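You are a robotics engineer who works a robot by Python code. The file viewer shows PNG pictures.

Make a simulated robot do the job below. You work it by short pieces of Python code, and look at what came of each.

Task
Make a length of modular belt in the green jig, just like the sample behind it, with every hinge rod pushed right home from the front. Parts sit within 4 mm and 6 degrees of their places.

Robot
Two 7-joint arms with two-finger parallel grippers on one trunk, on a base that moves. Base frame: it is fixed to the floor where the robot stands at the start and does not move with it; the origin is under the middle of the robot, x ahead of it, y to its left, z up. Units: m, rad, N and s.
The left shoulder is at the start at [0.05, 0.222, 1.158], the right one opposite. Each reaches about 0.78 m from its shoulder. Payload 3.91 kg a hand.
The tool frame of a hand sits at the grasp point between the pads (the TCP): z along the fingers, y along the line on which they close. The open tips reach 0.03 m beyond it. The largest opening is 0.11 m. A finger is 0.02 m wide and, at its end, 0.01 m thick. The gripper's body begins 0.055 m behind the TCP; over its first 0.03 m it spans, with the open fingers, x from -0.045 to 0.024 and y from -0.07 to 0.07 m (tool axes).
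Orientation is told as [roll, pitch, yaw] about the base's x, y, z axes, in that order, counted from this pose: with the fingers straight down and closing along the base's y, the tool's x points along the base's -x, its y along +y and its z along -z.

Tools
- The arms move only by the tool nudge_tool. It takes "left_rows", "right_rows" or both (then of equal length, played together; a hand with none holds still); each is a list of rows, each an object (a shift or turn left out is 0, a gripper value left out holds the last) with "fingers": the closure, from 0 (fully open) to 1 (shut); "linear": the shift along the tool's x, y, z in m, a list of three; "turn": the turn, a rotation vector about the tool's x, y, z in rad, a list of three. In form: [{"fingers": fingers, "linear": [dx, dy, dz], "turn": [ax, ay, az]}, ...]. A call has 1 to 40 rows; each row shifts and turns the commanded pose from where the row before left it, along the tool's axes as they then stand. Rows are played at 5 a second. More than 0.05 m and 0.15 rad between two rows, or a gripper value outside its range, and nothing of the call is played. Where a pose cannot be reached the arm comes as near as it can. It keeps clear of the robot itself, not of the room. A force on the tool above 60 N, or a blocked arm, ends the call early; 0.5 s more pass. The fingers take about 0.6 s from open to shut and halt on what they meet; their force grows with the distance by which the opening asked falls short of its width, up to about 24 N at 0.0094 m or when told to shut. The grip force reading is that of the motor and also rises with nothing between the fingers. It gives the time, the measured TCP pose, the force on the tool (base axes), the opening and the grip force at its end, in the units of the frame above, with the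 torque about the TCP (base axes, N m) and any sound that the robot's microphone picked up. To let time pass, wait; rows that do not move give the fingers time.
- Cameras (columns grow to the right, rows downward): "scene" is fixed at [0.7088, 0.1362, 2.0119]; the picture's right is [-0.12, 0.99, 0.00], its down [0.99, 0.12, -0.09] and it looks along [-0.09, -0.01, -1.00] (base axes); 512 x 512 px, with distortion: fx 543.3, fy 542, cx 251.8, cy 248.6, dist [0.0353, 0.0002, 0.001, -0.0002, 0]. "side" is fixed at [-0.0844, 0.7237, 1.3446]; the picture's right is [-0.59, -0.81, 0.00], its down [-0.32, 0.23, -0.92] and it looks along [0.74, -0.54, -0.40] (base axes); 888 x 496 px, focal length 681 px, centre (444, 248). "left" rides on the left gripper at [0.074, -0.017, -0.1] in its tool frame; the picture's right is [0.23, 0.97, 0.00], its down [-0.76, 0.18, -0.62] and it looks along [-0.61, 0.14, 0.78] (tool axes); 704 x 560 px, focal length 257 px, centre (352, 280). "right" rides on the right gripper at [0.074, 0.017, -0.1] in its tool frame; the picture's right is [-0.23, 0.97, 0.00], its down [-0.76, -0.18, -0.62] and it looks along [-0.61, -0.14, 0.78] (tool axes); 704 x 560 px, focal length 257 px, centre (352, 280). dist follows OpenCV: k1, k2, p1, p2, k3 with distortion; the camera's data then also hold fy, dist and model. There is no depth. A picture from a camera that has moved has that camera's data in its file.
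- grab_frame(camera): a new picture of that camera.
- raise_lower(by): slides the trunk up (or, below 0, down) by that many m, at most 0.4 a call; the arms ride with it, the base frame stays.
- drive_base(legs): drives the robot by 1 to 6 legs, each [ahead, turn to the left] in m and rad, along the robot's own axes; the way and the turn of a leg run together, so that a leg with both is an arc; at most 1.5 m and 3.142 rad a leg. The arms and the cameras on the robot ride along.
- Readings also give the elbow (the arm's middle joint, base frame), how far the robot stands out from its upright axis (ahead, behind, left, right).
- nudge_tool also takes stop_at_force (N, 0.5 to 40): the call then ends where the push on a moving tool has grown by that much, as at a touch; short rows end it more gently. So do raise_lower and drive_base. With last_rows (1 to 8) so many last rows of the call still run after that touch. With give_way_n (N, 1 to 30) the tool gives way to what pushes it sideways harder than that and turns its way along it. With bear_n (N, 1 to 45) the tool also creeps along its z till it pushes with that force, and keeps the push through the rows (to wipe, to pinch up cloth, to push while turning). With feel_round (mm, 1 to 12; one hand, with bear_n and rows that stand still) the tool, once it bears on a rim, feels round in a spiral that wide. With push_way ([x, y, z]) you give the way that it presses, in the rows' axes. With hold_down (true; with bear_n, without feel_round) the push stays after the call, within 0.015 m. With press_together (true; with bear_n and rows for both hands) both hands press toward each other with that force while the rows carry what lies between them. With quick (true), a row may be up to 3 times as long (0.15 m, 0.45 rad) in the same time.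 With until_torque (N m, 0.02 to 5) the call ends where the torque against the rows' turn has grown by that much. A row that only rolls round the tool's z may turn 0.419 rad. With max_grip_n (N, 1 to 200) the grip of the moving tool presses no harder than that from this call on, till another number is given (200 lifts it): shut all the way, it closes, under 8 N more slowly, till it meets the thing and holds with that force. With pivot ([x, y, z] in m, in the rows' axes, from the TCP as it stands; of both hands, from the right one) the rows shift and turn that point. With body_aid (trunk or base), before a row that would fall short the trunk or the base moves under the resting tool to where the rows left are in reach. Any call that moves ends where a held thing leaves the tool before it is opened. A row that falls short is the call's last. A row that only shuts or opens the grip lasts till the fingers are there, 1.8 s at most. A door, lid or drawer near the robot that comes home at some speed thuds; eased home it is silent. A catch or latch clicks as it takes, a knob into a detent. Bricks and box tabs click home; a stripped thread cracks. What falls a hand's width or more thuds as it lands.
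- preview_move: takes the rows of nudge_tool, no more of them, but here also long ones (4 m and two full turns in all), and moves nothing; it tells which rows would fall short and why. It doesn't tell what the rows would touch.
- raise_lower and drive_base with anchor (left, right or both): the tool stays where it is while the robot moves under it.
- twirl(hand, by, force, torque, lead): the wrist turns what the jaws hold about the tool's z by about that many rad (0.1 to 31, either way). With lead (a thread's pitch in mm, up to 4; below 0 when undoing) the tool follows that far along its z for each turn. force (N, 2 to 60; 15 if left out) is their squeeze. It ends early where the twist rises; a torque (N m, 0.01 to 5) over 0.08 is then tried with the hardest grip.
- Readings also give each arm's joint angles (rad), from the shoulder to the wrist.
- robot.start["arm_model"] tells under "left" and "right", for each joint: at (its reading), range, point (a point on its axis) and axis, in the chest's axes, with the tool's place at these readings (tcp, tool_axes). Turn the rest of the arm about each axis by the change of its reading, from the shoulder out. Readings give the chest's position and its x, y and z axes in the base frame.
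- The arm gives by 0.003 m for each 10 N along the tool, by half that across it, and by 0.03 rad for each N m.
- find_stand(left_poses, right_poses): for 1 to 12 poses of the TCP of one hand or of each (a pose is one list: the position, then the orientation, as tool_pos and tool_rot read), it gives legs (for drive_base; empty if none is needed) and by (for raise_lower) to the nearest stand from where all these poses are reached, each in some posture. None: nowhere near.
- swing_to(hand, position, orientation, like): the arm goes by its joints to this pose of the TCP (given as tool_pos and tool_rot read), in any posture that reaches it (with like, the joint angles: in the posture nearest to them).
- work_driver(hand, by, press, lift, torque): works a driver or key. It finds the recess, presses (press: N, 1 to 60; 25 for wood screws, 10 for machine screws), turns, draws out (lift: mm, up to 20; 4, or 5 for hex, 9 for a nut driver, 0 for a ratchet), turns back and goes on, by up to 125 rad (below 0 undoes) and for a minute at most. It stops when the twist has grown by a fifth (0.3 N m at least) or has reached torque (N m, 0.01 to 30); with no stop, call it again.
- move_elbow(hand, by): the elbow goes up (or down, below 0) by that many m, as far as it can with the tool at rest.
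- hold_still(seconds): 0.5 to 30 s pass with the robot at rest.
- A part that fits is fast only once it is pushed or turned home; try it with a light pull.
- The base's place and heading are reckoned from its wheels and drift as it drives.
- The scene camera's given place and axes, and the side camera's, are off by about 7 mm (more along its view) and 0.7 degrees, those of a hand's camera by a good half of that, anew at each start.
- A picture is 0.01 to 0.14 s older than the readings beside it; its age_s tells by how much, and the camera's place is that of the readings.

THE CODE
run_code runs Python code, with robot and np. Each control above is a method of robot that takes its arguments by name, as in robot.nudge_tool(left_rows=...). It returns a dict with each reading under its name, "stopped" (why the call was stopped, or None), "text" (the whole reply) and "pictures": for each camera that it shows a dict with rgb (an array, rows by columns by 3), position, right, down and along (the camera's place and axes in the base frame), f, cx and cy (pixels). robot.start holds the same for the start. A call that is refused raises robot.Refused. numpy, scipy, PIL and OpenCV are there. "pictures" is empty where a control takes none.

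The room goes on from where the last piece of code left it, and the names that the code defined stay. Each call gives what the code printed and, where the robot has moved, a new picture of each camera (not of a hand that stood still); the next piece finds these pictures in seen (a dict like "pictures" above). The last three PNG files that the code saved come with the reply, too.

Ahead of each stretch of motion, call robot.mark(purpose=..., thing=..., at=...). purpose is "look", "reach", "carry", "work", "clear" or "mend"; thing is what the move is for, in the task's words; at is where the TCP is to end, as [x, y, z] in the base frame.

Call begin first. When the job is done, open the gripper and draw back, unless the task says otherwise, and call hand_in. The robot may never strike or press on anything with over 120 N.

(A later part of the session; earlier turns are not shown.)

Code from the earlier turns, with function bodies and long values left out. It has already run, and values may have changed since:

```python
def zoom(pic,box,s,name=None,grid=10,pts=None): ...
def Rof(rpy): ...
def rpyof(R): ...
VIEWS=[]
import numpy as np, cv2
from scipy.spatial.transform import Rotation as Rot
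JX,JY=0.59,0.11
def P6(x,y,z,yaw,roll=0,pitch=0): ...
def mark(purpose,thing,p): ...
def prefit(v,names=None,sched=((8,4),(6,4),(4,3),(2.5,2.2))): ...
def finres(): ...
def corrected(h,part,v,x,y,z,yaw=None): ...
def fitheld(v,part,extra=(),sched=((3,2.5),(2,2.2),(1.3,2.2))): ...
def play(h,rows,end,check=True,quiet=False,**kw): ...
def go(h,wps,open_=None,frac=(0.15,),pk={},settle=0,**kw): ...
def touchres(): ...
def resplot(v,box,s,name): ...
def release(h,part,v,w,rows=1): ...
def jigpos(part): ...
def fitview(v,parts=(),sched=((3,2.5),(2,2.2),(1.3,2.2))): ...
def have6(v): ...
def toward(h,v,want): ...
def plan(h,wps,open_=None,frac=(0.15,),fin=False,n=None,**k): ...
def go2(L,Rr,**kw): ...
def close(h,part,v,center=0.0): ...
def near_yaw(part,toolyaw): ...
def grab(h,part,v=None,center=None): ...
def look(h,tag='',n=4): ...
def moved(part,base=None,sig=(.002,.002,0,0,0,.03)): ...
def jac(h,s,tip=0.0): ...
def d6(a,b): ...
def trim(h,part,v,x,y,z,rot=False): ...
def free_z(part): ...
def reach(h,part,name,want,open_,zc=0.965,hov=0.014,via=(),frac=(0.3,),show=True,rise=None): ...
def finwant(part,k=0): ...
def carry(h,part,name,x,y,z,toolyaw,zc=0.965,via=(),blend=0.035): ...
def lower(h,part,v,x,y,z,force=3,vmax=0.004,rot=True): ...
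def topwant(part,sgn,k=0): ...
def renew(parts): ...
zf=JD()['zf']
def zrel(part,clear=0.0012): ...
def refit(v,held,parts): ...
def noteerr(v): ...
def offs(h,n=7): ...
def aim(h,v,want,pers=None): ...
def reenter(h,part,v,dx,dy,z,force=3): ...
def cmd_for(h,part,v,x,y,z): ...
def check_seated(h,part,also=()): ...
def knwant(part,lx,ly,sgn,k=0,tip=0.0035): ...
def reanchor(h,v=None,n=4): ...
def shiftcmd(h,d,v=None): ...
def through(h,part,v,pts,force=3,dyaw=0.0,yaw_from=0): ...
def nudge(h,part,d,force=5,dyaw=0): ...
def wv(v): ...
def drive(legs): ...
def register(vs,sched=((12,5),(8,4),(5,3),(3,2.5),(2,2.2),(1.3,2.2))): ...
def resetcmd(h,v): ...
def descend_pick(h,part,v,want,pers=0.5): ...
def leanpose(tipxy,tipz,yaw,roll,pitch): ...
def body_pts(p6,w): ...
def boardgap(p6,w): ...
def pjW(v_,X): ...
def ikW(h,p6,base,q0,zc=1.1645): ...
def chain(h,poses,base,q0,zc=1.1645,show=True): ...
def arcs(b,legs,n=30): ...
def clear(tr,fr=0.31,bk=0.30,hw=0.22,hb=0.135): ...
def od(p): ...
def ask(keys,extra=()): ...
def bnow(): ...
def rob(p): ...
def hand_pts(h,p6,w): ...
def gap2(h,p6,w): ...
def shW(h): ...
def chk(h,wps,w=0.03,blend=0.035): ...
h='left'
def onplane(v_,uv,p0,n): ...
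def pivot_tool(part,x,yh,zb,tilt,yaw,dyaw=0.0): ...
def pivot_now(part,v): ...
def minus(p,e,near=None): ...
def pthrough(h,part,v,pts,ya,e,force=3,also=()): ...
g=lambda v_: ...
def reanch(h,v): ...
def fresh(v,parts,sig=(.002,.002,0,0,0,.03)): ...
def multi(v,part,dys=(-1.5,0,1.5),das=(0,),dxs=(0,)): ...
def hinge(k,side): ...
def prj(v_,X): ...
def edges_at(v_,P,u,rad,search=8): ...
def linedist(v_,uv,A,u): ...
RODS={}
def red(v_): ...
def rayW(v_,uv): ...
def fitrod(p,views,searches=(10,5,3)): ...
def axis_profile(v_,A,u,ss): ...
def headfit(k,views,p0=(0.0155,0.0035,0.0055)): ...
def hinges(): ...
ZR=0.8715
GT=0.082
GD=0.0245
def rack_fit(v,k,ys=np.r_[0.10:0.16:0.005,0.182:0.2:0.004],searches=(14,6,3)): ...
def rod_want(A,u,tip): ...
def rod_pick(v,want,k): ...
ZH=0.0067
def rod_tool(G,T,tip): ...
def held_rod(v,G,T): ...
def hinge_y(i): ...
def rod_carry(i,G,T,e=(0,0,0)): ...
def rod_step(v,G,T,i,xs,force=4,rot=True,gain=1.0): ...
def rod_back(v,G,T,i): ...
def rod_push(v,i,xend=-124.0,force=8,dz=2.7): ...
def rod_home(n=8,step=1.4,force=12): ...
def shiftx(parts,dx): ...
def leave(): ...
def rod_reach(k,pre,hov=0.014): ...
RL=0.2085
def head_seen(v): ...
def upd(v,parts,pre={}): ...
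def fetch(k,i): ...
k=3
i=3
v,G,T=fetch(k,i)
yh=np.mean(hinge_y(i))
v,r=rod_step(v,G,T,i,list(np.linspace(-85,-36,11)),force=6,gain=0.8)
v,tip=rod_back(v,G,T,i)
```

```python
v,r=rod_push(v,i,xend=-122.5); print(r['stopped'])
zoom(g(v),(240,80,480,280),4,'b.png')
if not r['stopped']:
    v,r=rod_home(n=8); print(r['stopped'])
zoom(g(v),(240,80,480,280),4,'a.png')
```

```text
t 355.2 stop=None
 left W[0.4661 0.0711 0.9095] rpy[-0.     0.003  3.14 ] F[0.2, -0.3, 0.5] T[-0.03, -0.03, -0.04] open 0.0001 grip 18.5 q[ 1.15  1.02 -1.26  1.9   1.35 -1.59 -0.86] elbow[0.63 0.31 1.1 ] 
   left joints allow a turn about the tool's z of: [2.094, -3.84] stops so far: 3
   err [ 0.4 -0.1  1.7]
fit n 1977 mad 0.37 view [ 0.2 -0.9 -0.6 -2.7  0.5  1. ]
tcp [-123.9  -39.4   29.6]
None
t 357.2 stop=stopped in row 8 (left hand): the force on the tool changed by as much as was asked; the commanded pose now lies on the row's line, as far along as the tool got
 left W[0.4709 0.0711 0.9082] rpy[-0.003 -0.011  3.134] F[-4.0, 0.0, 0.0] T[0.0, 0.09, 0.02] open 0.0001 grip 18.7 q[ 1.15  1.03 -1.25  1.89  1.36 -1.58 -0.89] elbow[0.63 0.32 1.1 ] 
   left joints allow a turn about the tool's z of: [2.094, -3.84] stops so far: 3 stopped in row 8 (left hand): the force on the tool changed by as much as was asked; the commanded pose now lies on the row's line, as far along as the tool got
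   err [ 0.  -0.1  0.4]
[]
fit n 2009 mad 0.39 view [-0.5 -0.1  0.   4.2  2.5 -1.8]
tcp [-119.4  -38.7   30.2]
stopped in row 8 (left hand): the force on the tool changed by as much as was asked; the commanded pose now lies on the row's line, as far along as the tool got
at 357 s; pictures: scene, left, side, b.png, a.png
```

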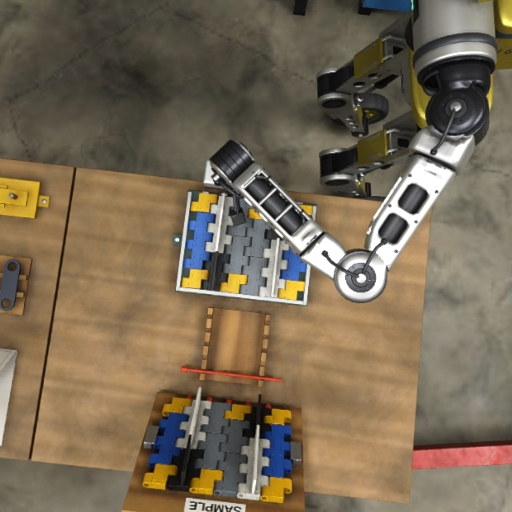

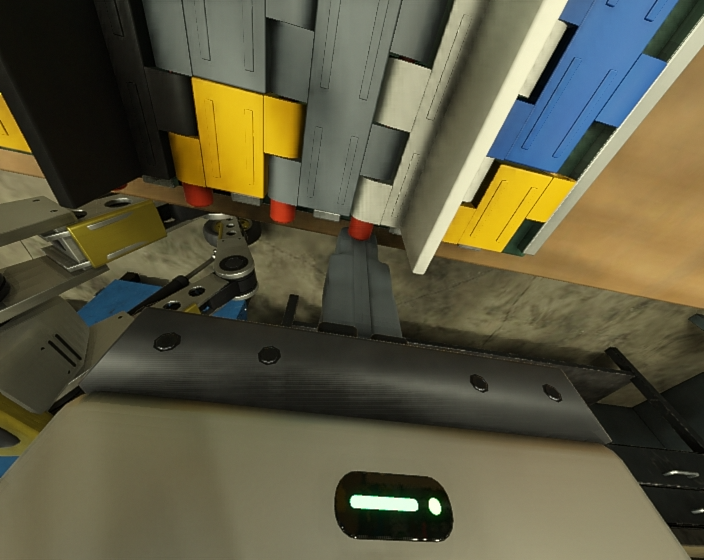

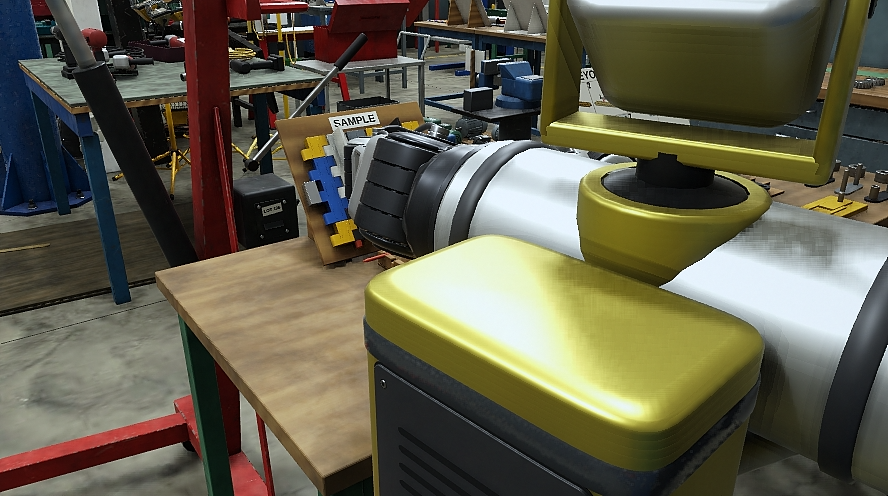

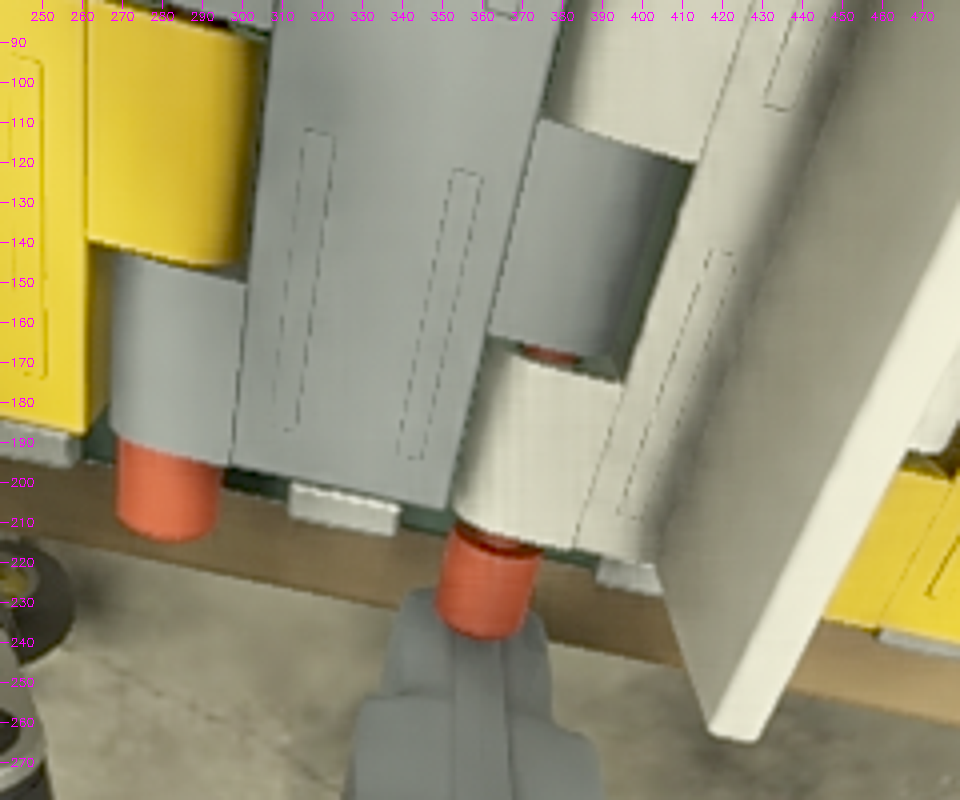

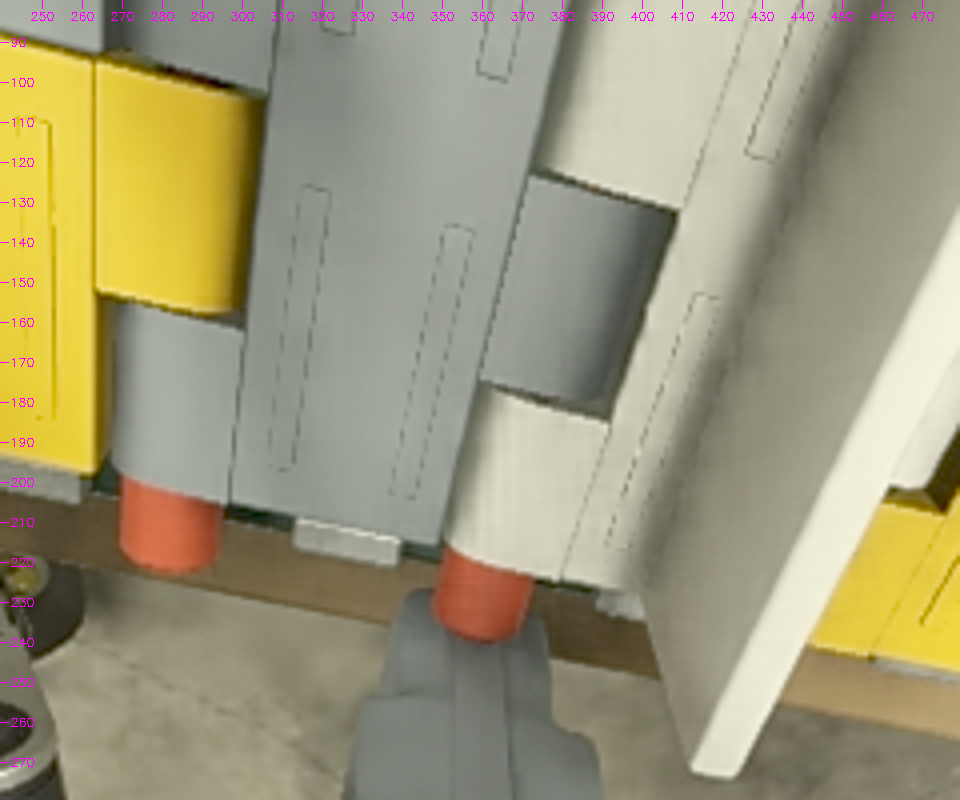

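```python
upd(v,['yE','gA','gC','wB','yD','bB'],{'wB':1.3})
hinges()
print(RL)
for gt in (0.082,0.088,0.094,0.098,0.102):
    want=P6(RODS[4][:2].mean(),0.2137-gt,ZR+GD,-np.pi/2); ov=want.copy(); ov[2]=0.972
    print(gt,'%.4f %.4f'%(gap2(h,want,0.018),gap2(h,ov,0.018)))
vs=[x for x in VIEWS if x.get('name',x.get('tag',''))=='gripped rod'] if 'VIEWS' in globals() else None
print([kk for kk in v.keys()], vs and len(vs))
```

```text
fit n 2166 mad 0.25 view [-0.2  0.1 -0.2  1.1 -1.4  1.4]
   yE [-77.55  21.42   0.     0.     0.     0.2 ] sd [0.04 0.03 0.   0.   0.   1.55] n 226
   gA [-57.45 -18.56   0.     0.     0.    -0.41] sd [0.04 0.04 0.   0.   0.   1.07] n 308
   gC [-18.29  21.47   0.     0.     0.     0.89] sd [0.04 0.06 0.   0.   0.   1.56] n 153
   wB [-38.17 -58.8    0.     0.     0.    -0.75] sd [0.06 0.04 0.   0.   0.   0.82] n 483
   yD [-79.61 -99.07   0.     0.     0.     0.44] sd [0.07 0.05 0.   0.   0.   1.9 ] n 218
   bB [  0.93 -99.21   0.     0.     0.    -0.25] sd [0.07 0.06 0.   0.   0.   1.26] n 239
tcp [-119.2  -38.4   30. ]
hinge 1 [[81.23, 81.31], [81.41, 81.27], [81.57, 81.67]] | [[81.48, 81.46], [82.94, 81.62]]
hinge 2 [[41.48, 41.46], [42.94, 41.62]] | [[41.35, 41.49], [40.85, 42.09], [42.61, 41.89]]
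hinge 3 [[1.35, 1.49], [0.85, 2.09], [2.61, 1.89]] | [[1.73, 1.15], [2.13, 2.21], [1.95, 2.09]]
hinge 4 [[-38.27, -38.85], [-37.87, -37.79], [-38.05, -37.91]] | [[-38.01, -39.59], [-38.33, -38.09]]
hinge 5 [[-78.01, -79.59], [-78.33, -78.09]] | [[-79.22, -78.92], [-78.95, -79.47], [-78.63, -77.97]]
0.2085
0.082 0.0043 0.0285
0.088 0.0103 0.0326
0.094 0.0147 0.0373
0.098 0.0107 0.0385
0.102 0.0067 0.0376
['position', 'right', 'down', 'along', 'f', 'cx', 'cy', 'age_s', 'rgb', 'time', 'cam', 'tag', 'stand', 'st', 'i', 'R', 'objs', 'cmd', '_t', '_f', 'M'] 4
at 357 s; pictures: none, as the robot has not moved
```

```python
vg=vs[-1]
n=np.array([-0.819,0,0.574]); s=np.array([0.574,0,0.819]); O=np.array([0.91,0,0.858])
pts=[]
for y in (0.04,0.06,0.16,0.18):
    for ss in np.arange(0.015,0.24,0.01):
        pts.append(O+n*0.053+s*ss+[0,y,0])
pts=np.array(pts)
zoom(g(vg),(0,0,704,400),2,'a.png',grid=50,pts=prj(vg,pts))
for tilt in (0,0.1,0.17,0.25):
    for gt in (0.082,0.094):
        for sg in (1,-1):
            want=P6(RODS[4][:2].mean(),0.2137-gt,ZR+GD,-np.pi/2)
            R=Rot.from_rotvec([0,sg*tilt,0]).as_matrix()@Rof(want[3:]); p=np.array([want[0],want[1],ZR])-R[:,2]*GD
            w2=np.r_[p,rpyof(R)]
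            print(tilt*sg,gt,'%.4f'%gap2(h,w2,0.018),w2.round(3))
```

```text
0 0.082 0.0043 [ 0.857  0.132  0.896  0.     0.    -1.571]
0 0.082 0.0043 [ 0.857  0.132  0.896  0.     0.    -1.571]
0 0.094 0.0147 [ 0.857  0.12   0.896  0.     0.    -1.571]
0 0.094 0.0147 [ 0.857  0.12   0.896  0.     0.    -1.571]
0.1 0.082 0.0043 [ 0.859  0.132  0.896 -0.1    0.    -1.571]
-0.1 0.082 0.0055 [ 0.854  0.132  0.896  0.1   -0.    -1.571]
0.1 0.094 0.0147 [ 0.859  0.12   0.896 -0.1    0.    -1.571]
-0.1 0.094 0.0151 [ 0.854  0.12   0.896  0.1   -0.    -1.571]
0.17 0.082 0.0043 [ 0.861  0.132  0.896 -0.17   0.    -1.571]
-0.17 0.082 0.0113 [ 0.852  0.132  0.896  0.17   0.    -1.571]
0.17 0.094 0.0114 [ 0.861  0.12   0.896 -0.17   0.    -1.571]
-0.17 0.094 0.0171 [ 0.852  0.12   0.896  0.17   0.    -1.571]
0.25 0.082 0.0002 [ 0.863  0.132  0.895 -0.25   0.    -1.571]
-0.25 0.082 0.0173 [ 0.85   0.132  0.895  0.25   0.    -1.571]
0.25 0.094 0.0036 [ 0.863  0.12   0.895 -0.25   0.    -1.571]
-0.25 0.094 0.0173 [ 0.85   0.12   0.895  0.25   0.    -1.571]
at 357 s; pictures: a.png
```

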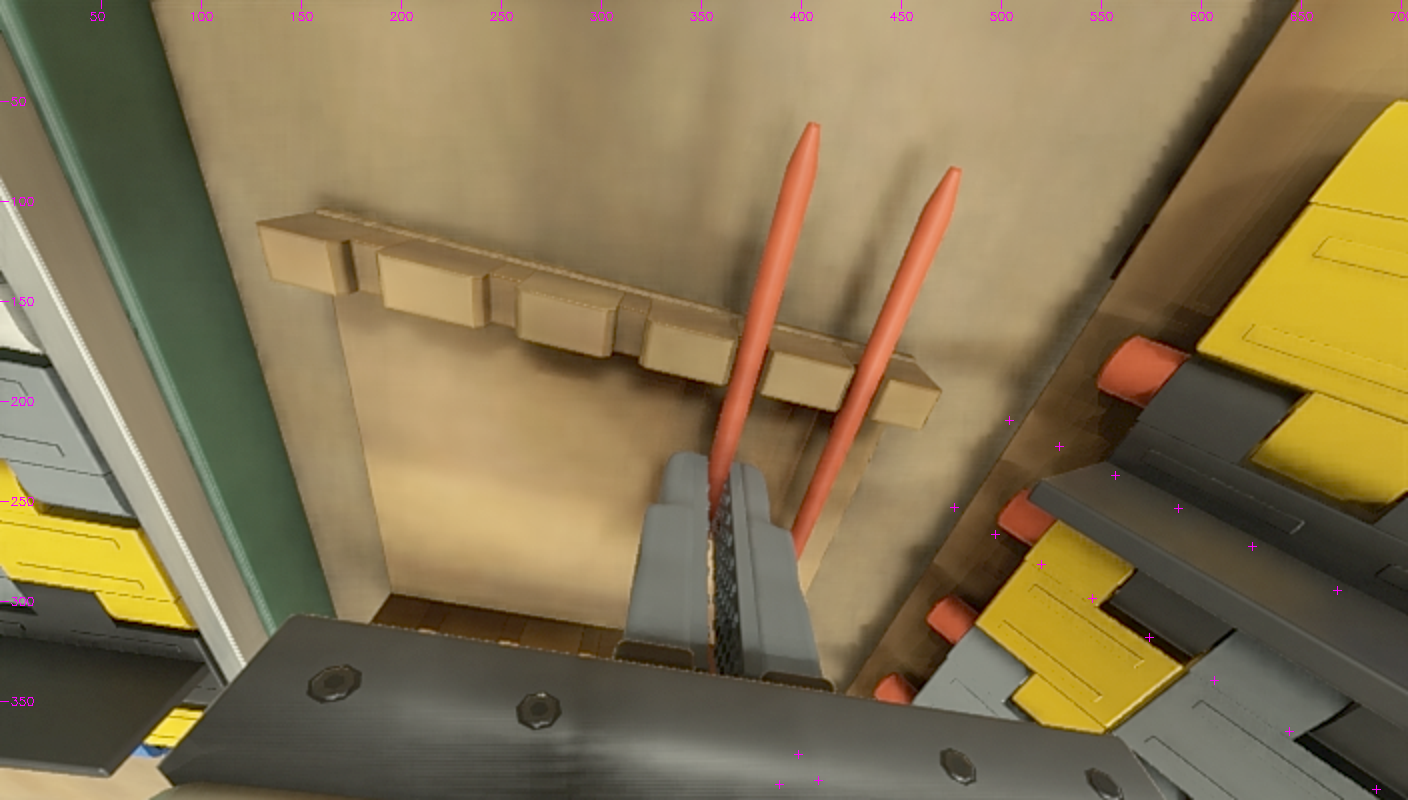

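```python
k=4;i=4;GT=0.088
v,want=rod_reach(k,leave())
d=want-have6(v); print((d*1000).round(1), gap2(h,want,0.018))
zoom(g(v),(0,0,704,400),2,'a.png',grid=50)
```

```text
rows 17 wd 0.368..0.569 board gap 0.010
t 361.3 stop=None
 left W[0.8573 0.1233 0.9097] rpy[-0.001 -0.001 -1.57 ] F[-0.9, -0.2, 0.1] T[-0.02, 0.04, -0.06] open 0.0180 grip 0.0 q[ 1.21  1.14 -1.11  0.6   1.39 -1.52 -0.71] elbow[0.64 0.34 1.12] 
   left joints allow a turn about the tool's z of: [2.269, -3.665] stops so far: 3
   err [ 0.8 -2.4 -0.3]
fit n 211 mad 0.32 view [-0.5  1.4 -0.1 -0.4 -0.2 -1.6]
e [ 0.4 -1.2 -0.2 -1.1  0.7 -1.4]
rod 4 x [855.4  856.31] n 17 mad 0.06 r 3.07 tip y 214.0
[ -1.    1.5 -13.8   0.7   1.1  -3.4] 0.01030071022666948
at 361 s; pictures: scene, left, side, a.png
```

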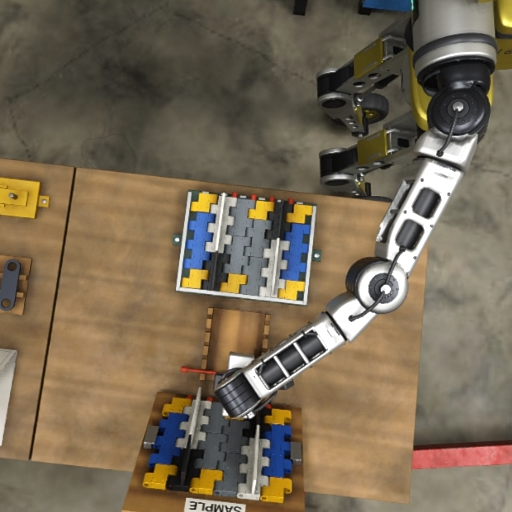

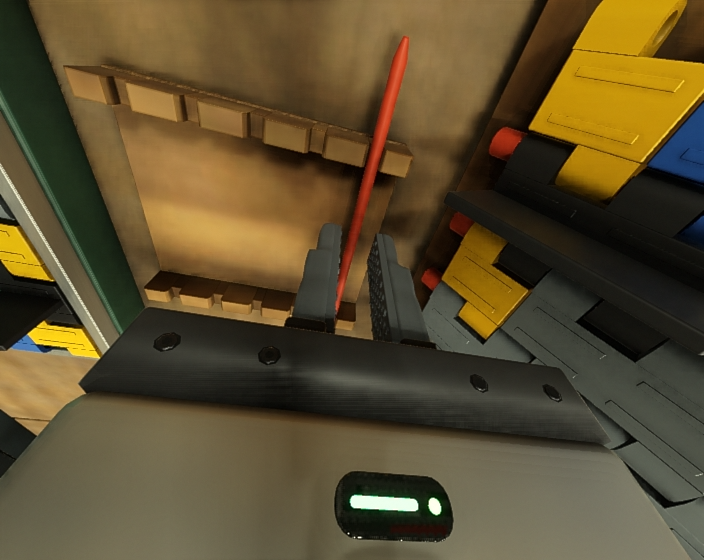

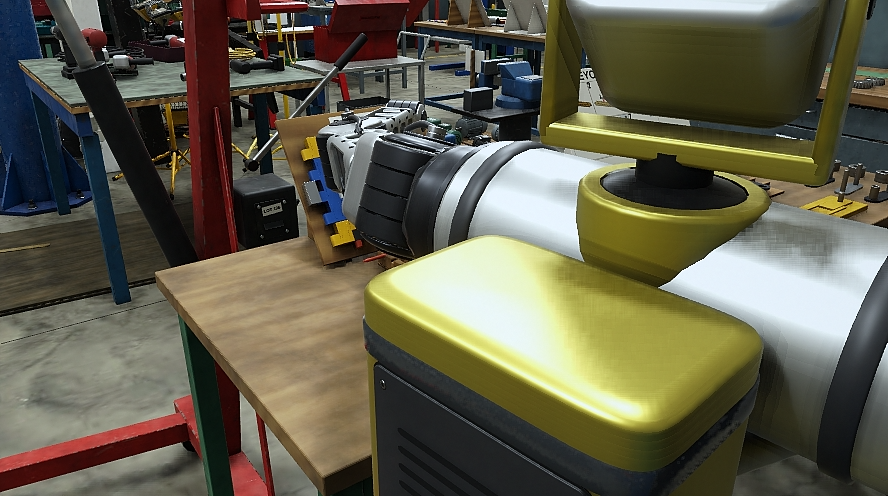

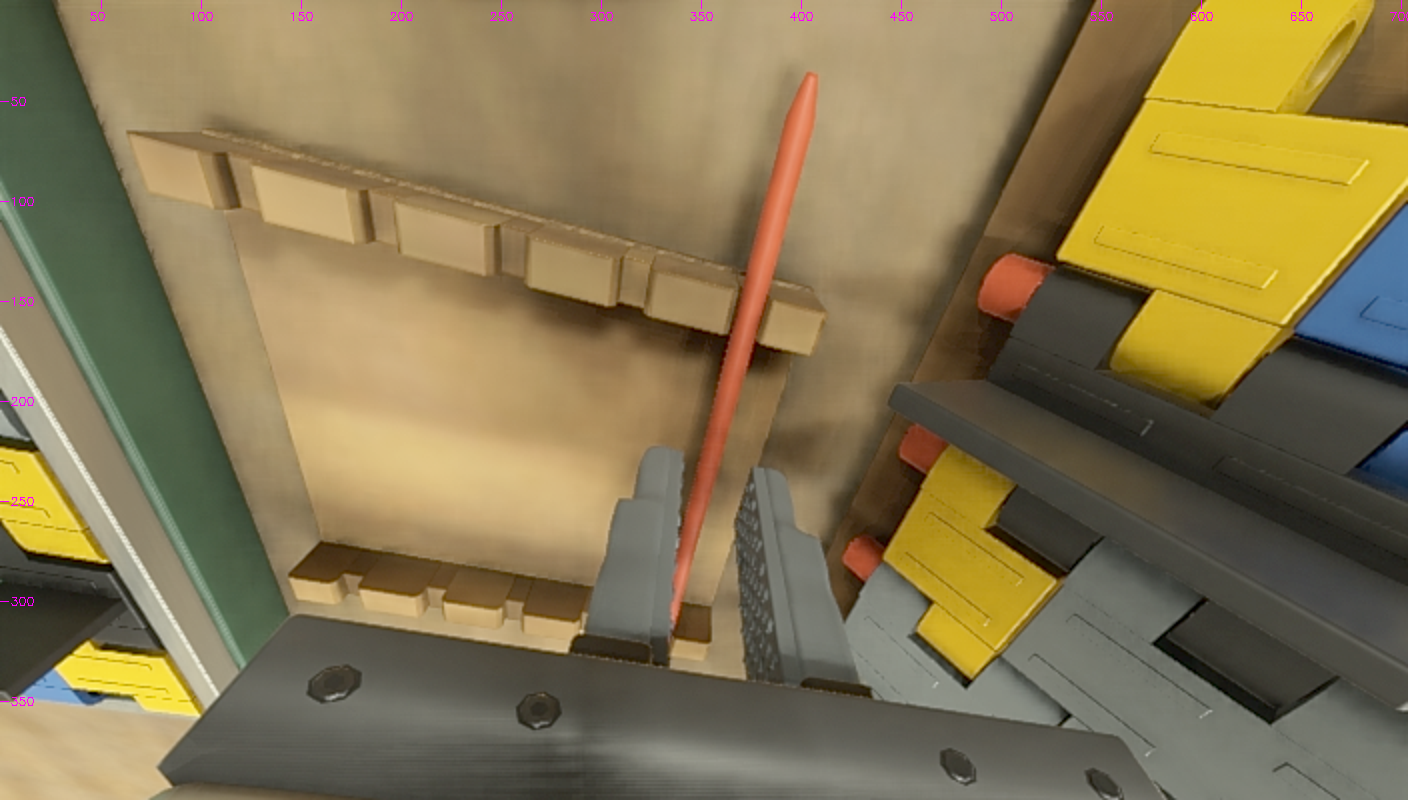

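```python
v,G,T=rod_pick(v,want,k)
assert abs(G[1])<0.0015 and abs(T[1])<0.003 and 0.084<T[0]<0.093
v=rod_carry(i,G,T,e=(-1.5,0,0))
G,T,tipW=held_rod(v,G,T); print(hinge_y(i))
zoom(g(v),(240,0,560,130),4,'a.png',grid=20,pts=prj(v,np.array([[JX-0.099,JY+hinge_y(i)[0]/1000,zf+ZH]])))
```

```text
t 362.5 stop=None
 left W[0.8567 0.1256 0.8969] rpy[-0.001 -0.003 -1.57 ] F[-0.6, -0.1, -0.2] T[-0.01, -0.03, 0.02] open 0.0180 grip 0.1 q[ 1.17  1.14 -1.11  0.6   1.4  -1.49 -0.71] elbow[0.64 0.35 1.11] 
   left joints allow a turn about the tool's z of: [2.269, -3.665] stops so far: 3
   err [ 1.2 -1.6  0.7]
t 363.1 stop=None
 left W[0.8567 0.1256 0.8969] rpy[-0.001 -0.003 -1.57 ] F[0.4, 0.3, -0.5] T[-0.03, 0.0, -0.01] open 0.0046 grip 24.5 q[ 1.17  1.14 -1.11  0.6   1.4  -1.49 -0.71] elbow[0.64 0.35 1.11] 
   left joints allow a turn about the tool's z of: [2.269, -3.665] stops so far: 3
fit n 66 mad 0.60 view [-0.9  0.   0.3  0.3  0.3  0.1]
rod 4 x [855.59 855.54] n 12 mad 0.03 r 3.01 tip y 213.7
in hand: grip [ 0.    0.17 25.84] tip [88.    0.22 25.69]
rows 17 wd 0.391..0.567 board gap 0.009
t 367.4 stop=None
 left W[0.3955 0.0295 0.9101] rpy[-0.002 -0.007 -3.137] F[-0.7, 0.6, -0.9] T[0.01, -0.03, -0.01] open 0.0046 grip 24.0 q[ 1.18  0.75 -1.26  1.76  1.31 -1.66 -0.75] elbow[0.59 0.25 1.08] 
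   left joints allow a turn about the tool's z of: [2.269, -3.84] stops so far: 3
   err [ 2.5 -2.  -1.3]
fit n 340 mad 0.20 view [-0.6 -0.1  0.2  0.  -0.7  0.9]
e [ 2.  -2.3 -1.1  2.7  4.6  4.4]
held rod y [0.23 0.37] n 18 r 2.93 seen length 88.3 of 88.0 
 tip at [-107.15  -80.56    5.21] dir mrad [ 3.4 -4.6]
(np.float64(-79.22), np.float64(-78.01))
at 367 s; pictures: scene, left, side, a.png
```

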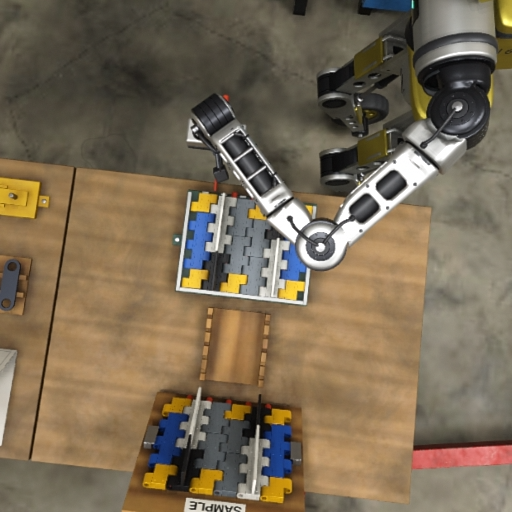

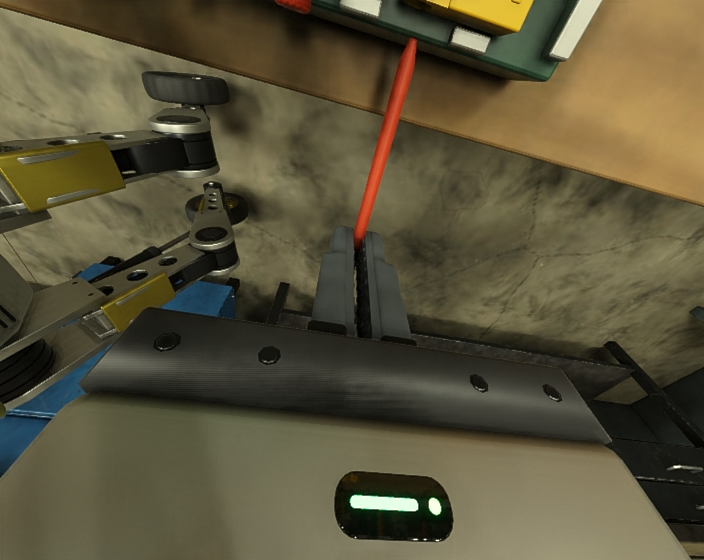

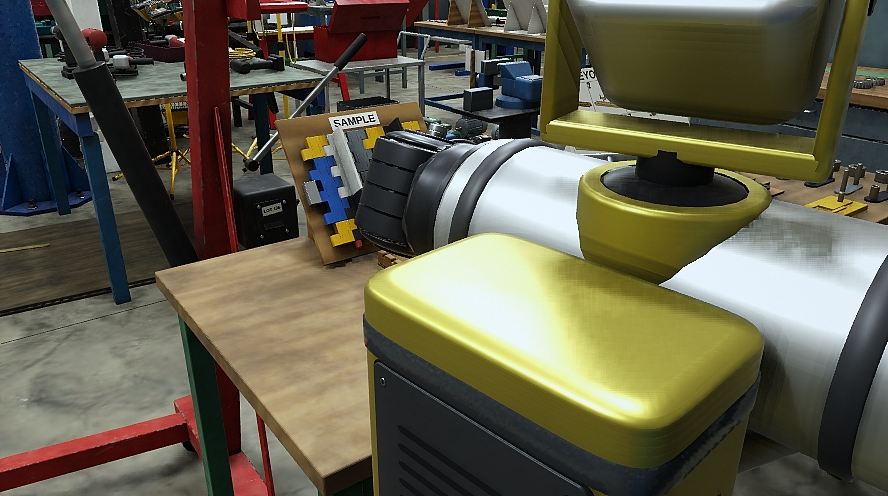

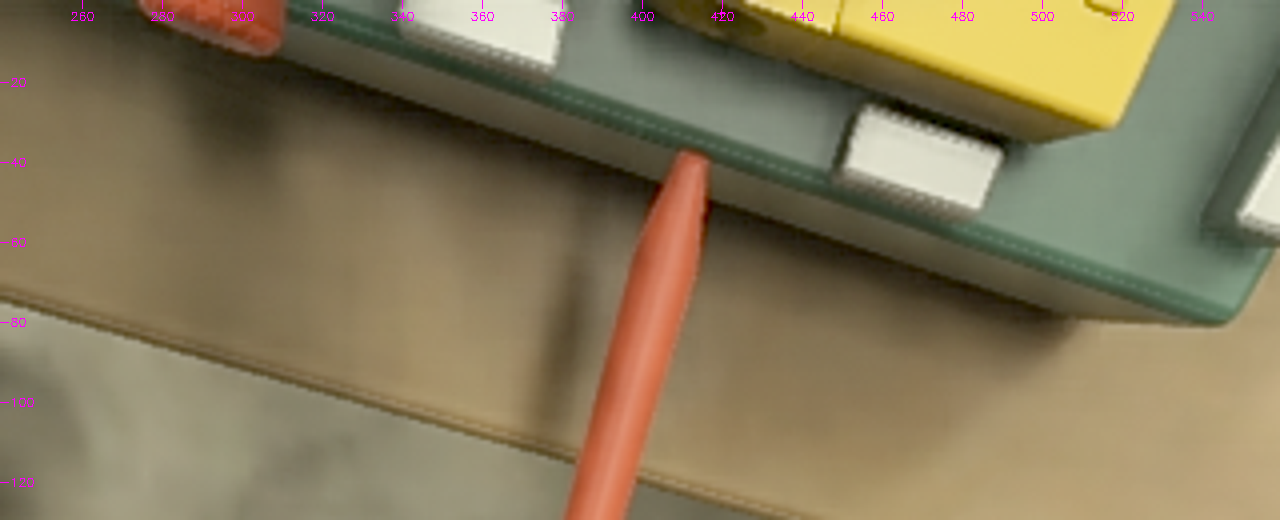

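```python
yh=np.mean(hinge_y(i))
mark('work','hinge rod',rod_tool(G,T,(-30,yh,6.7)))
v,r=rod_step(v,G,T,i,list(np.linspace(-104.5,-86,6)),force=6,gain=0.8); print(r['stopped'])
zoom(g(v),(220,10,480,150),5,'b.png')
assert not r['stopped']
v,r=rod_step(v,G,T,i,list(np.linspace(-82,-31,11)),force=6,gain=0.8); print(r['stopped'])
assert not r['stopped']
v,tip=rod_back(v,G,T,i); o=head_seen(v)
zoom(g(v),(240,80,480,280),4,'a.png')
```

```text
corr [2.7 1.6 1.2 0.  0.  0. ]
t 369.0 stop=None
 left W[0.4163 0.0319 0.9122] rpy[-0.003 -0.007 -3.137] F[0.4, -0.3, -1.1] T[0.0, 0.02, 0.01] open 0.0046 grip 24.1 q[ 1.21  0.81 -1.28  1.76  1.34 -1.63 -0.79] elbow[0.6  0.26 1.09] 
   left joints allow a turn about the tool's z of: [2.094, -3.84] stops so far: 3
   err [ 2.1 -1.2 -0.4]
fit n 604 mad 0.32 view [-0.4 -0.6 -0.5  0.5 -0.4 -1.2]
e [ 1.2 -1.9 -0.2  3.6  4.6  2.5]
None
corr [ 4.8  0.1 -0.5  0.   0.   0. ]
t 371.6 stop=None
 left W[0.4729 0.0316 0.9126] rpy[-0.003 -0.001 -3.136] F[-0.1, 0.1, -0.5] T[0.01, 0.02, -0.02] open 0.0046 grip 23.6 q[ 1.19  0.92 -1.25  1.72  1.35 -1.61 -0.94] elbow[0.62 0.29 1.09] 
   left joints allow a turn about the tool's z of: [2.094, -4.014] stops so far: 3
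   err [ 2.9 -1.5  0.4]
fit n 1963 mad 0.40 view [-0.8 -0.1 -0.3  6.4  0.2 -1.9]
e [ 1.5 -1.7  0.   9.9 -0.8  2.1]
None
t 374.1 stop=None
 left W[0.3352 0.0303 0.9065] rpy[-0.003  0.002 -3.137] F[0.0, -0.5, -0.5] T[-0.03, -0.06, -0.01] open 0.0000 grip 18.8 q[ 1.22  0.61 -1.32  1.76  1.3  -1.67 -0.6 ] elbow[0.55 0.21 1.08] 
   left joints allow a turn about the tool's z of: [2.443, -3.665] stops so far: 3
   err [ 2.8 -2.9  0.4]
rod off [0.5 0.6 0.5 0.5] head begins 13.6
at 374 s; pictures: scene, left, side, b.png, a.png
```

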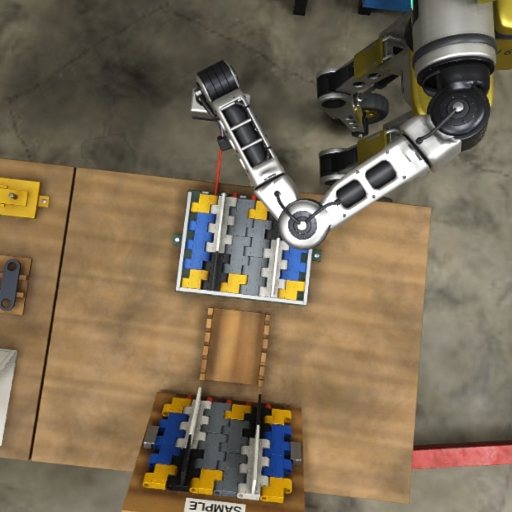

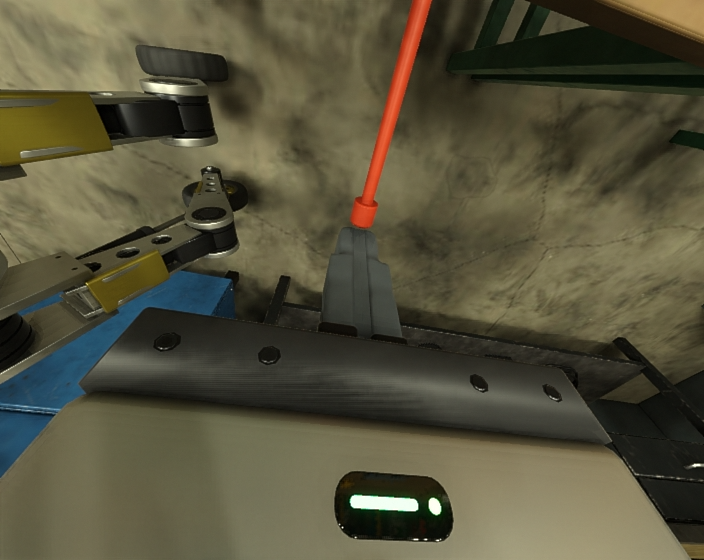

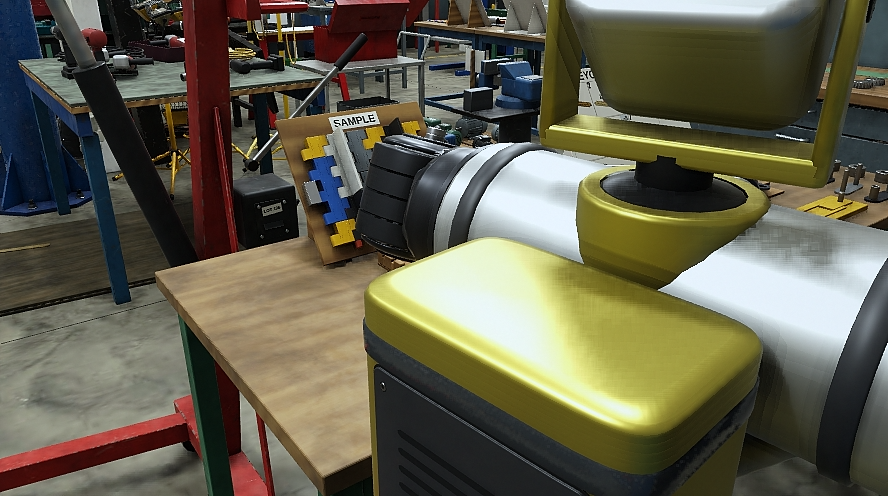

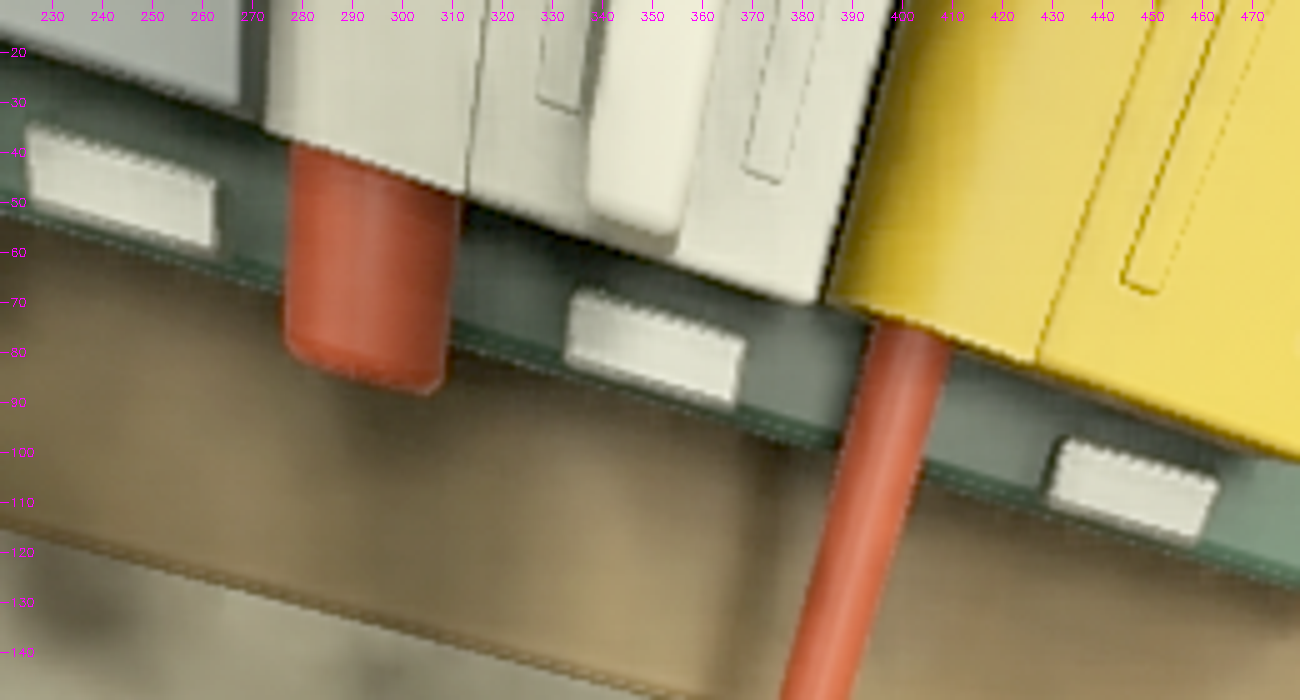

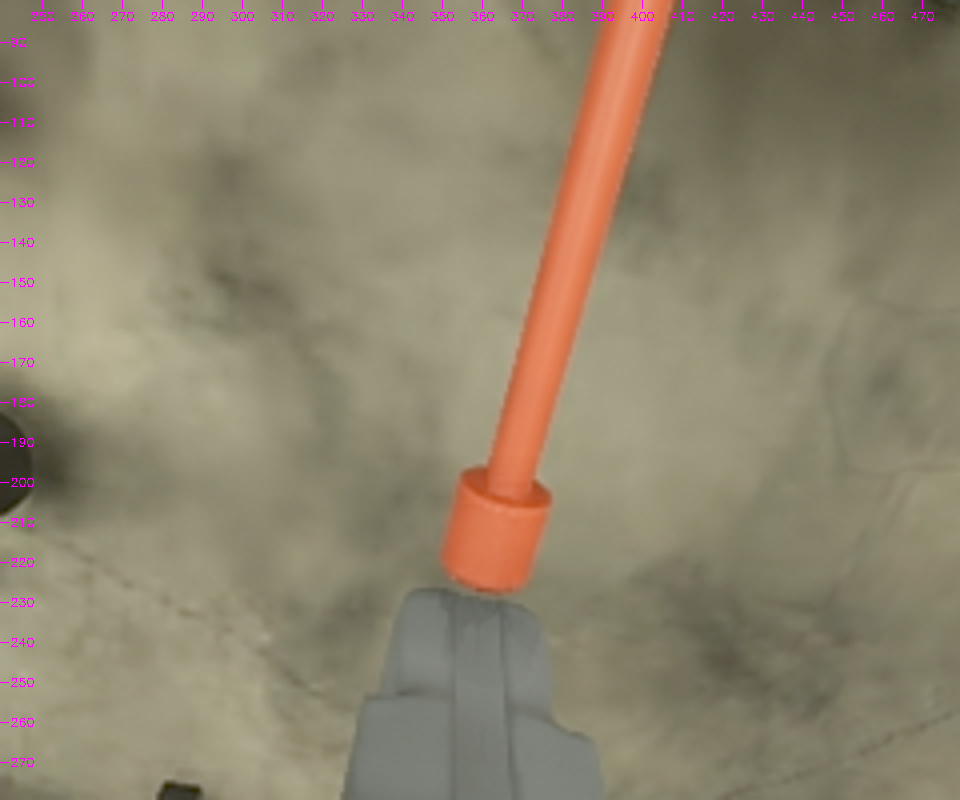

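```python
v,r=rod_push(v,i,xend=-122.5); print(r['stopped'])
zoom(g(v),(240,80,480,280),4,'b.png')
if not r['stopped']:
    v,r=rod_home(n=8); print(r['stopped'])
zoom(g(v),(240,80,480,280),4,'a.png')
```

```text
t 379.9 stop=None
 left W[0.4688 0.0314 0.9073] rpy[-0.003 -0.    -3.136] F[0.1, 0.2, -0.3] T[0.0, 0.01, 0.01] open 0.0000 grip 18.9 q[ 1.18  0.92 -1.25  1.73  1.34 -1.61 -0.93] elbow[0.61 0.29 1.09] 
   left joints allow a turn about the tool's z of: [2.094, -4.014] stops so far: 3
   err [ 2.9 -2.2 -1.5]
fit n 1734 mad 0.39 view [-0.8 -0.8  0.2  2.4 -1.2 -3.4]
tcp [-122.5  -78.8   28.7]
None
t 382.3 stop=stopped in row 8 (left hand): the force on the tool changed by as much as was asked; the commanded pose now lies on the row's line, as far along as the tool got
 left W[0.4716 0.033  0.9083] rpy[-0.003 -0.01   3.134] F[-3.1, -1.3, -0.1] T[0.0, 0.09, 0.01] open 0.0000 grip 18.9 q[ 1.18  0.93 -1.24  1.72  1.36 -1.61 -0.96] elbow[0.62 0.29 1.09] 
   left joints allow a turn about the tool's z of: [2.094, -4.014] stops so far: 3 stopped in row 8 (left hand): the force on the tool changed by as much as was asked; the commanded pose now lies on the row's line, as far along as the tool got
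   err [ 0.  -0.7 -0.5]
[]
fit n 1876 mad 0.43 view [-0.7 -1.  -0.1  5.1 -0.4 -4.1]
tcp [-118.8  -77.4   30.2]
stopped in row 8 (left hand): the force on the tool changed by as much as was asked; the commanded pose now lies on the row's line, as far along as the tool got
at 382 s; pictures: scene, left, side, b.png, a.png
```

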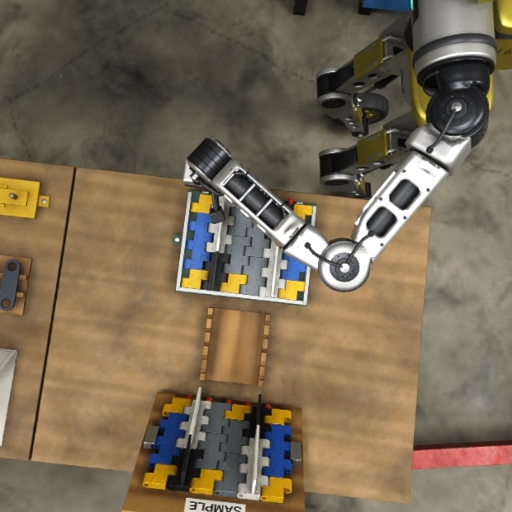

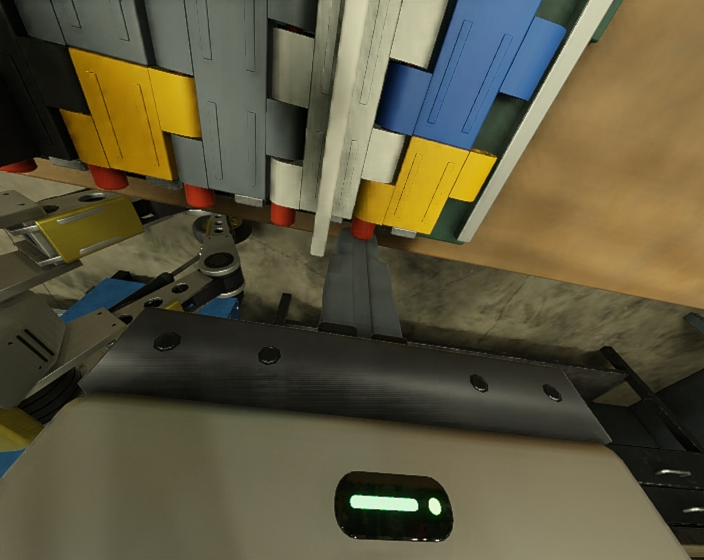

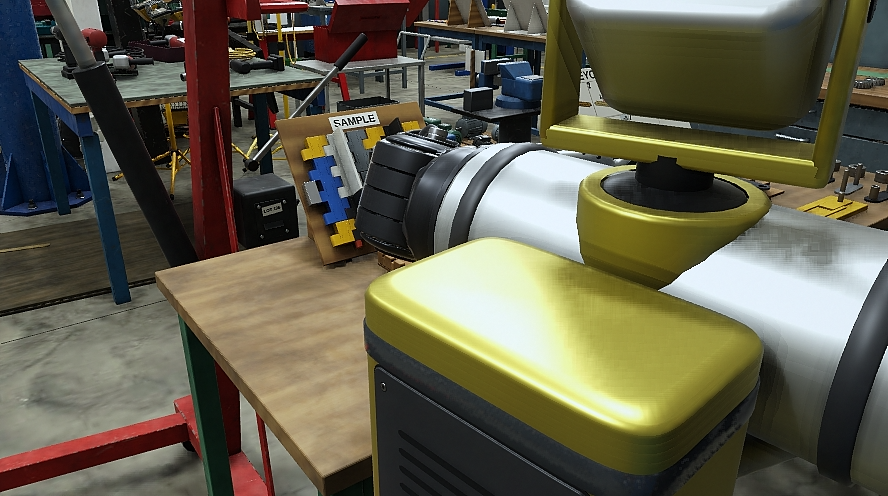

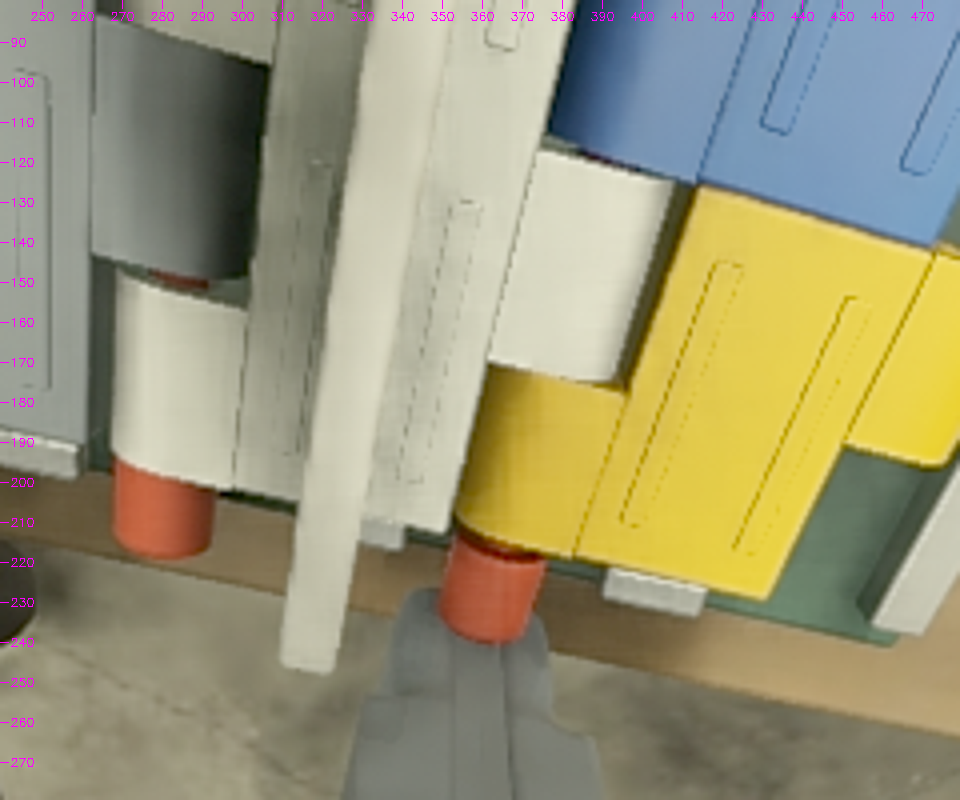

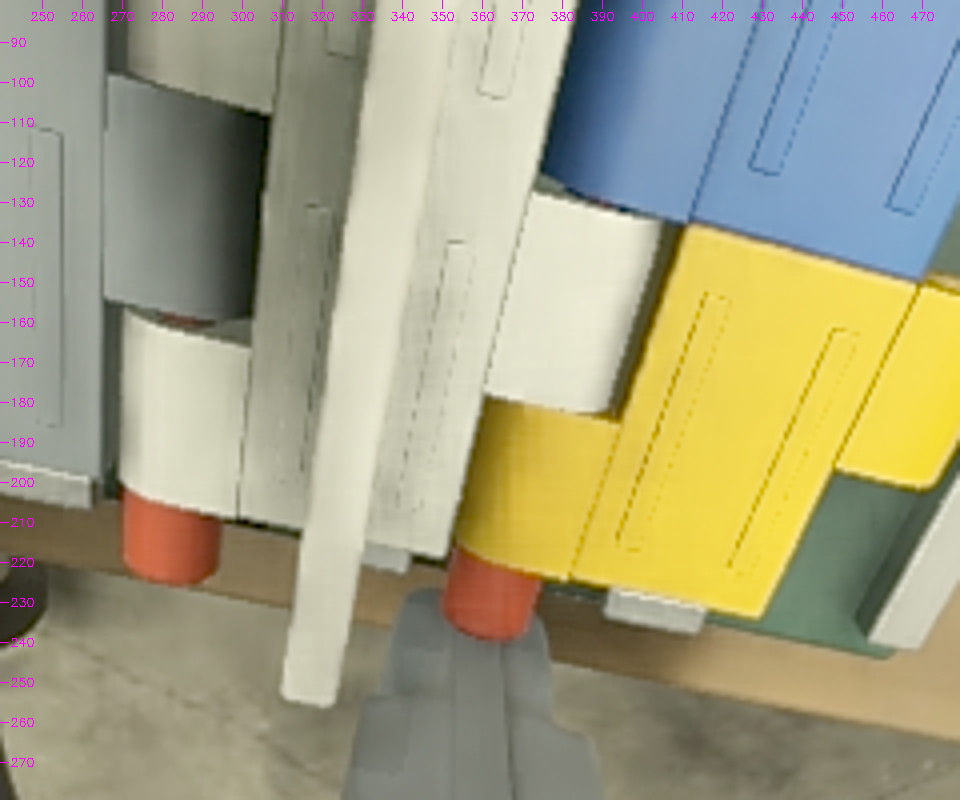

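```python
upd(v,['yE','gA','gC','wB','yD','bB'],{'yD':1.9})
a,b=leave(); b[2]=0.94; b[0]-=0.012
fin=b.copy(); fin[:3]=[JX-0.172,JY-0.02,0.99]
chk(h,[a,b,fin],0.11,blend=0.03)
mark('clear','modular belt',fin)
r=go(h,[a,b,fin],open_=0.11,frac=(0.35,),pk=dict(blend=0.03,fin=True))
v=look(h,'final'); prefit(v,sched=((6,3),(4,3),(2.5,2.2))); fitview(v,[])
zoom(g(v),(200,0,620,160),3,'a.png')
```

```text
fit n 2210 mad 0.20 view [-0.4 -0.6 -0.1  1.3 -0.8  2.4]
   yE [-77.68  21.56   0.     0.     0.     0.25] sd [0.04 0.05 0.   0.   0.   1.34] n 255
   gA [-57.44 -17.94   0.     0.     0.    -0.07] sd [0.04 0.04 0.   0.   0.   0.88] n 385
   gC [-18.84  21.13   0.     0.     0.    -0.85] sd [0.05 0.12 0.   0.   0.   3.24] n 108
   wB [-38.13 -57.73   0.     0.     0.     0.26] sd [0.05 0.04 0.   0.   0.   0.66] n 507
   yD [-77.3  -98.05   0.     0.     0.    -0.43] sd [0.06 0.04 0.   0.   0.   1.72] n 250
   bB [  1.71 -98.61   0.     0.     0.    -0.43] sd [0.06 0.06 0.   0.   0.   1.39] n 296
tcp [-118.4  -77.    30.2]
rows 5 wd 0.342..0.408 board gap 0.330
t 384.2 stop=None
 left W[0.4184 0.0867 0.9893] rpy[-0.004 -0.    -3.141] F[0.1, -0.2, -0.3] T[0.0, 0.0, 0.0] open 0.1099 grip 0.1 q[ 1.28  0.94 -1.15  2.03  1.5  -1.81 -0.66] elbow[0.62 0.28 1.11] 
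   left joints allow a turn about the tool's z of: [2.269, -3.665] stops so far: 3
   err [ 0.5 -3.3 -0.7]
fit n 1550 mad 0.23 view [-0.1  0.4  0.6 -0.1  1.2  2. ]
at 384 s; pictures: scene, left, side, a.png
```

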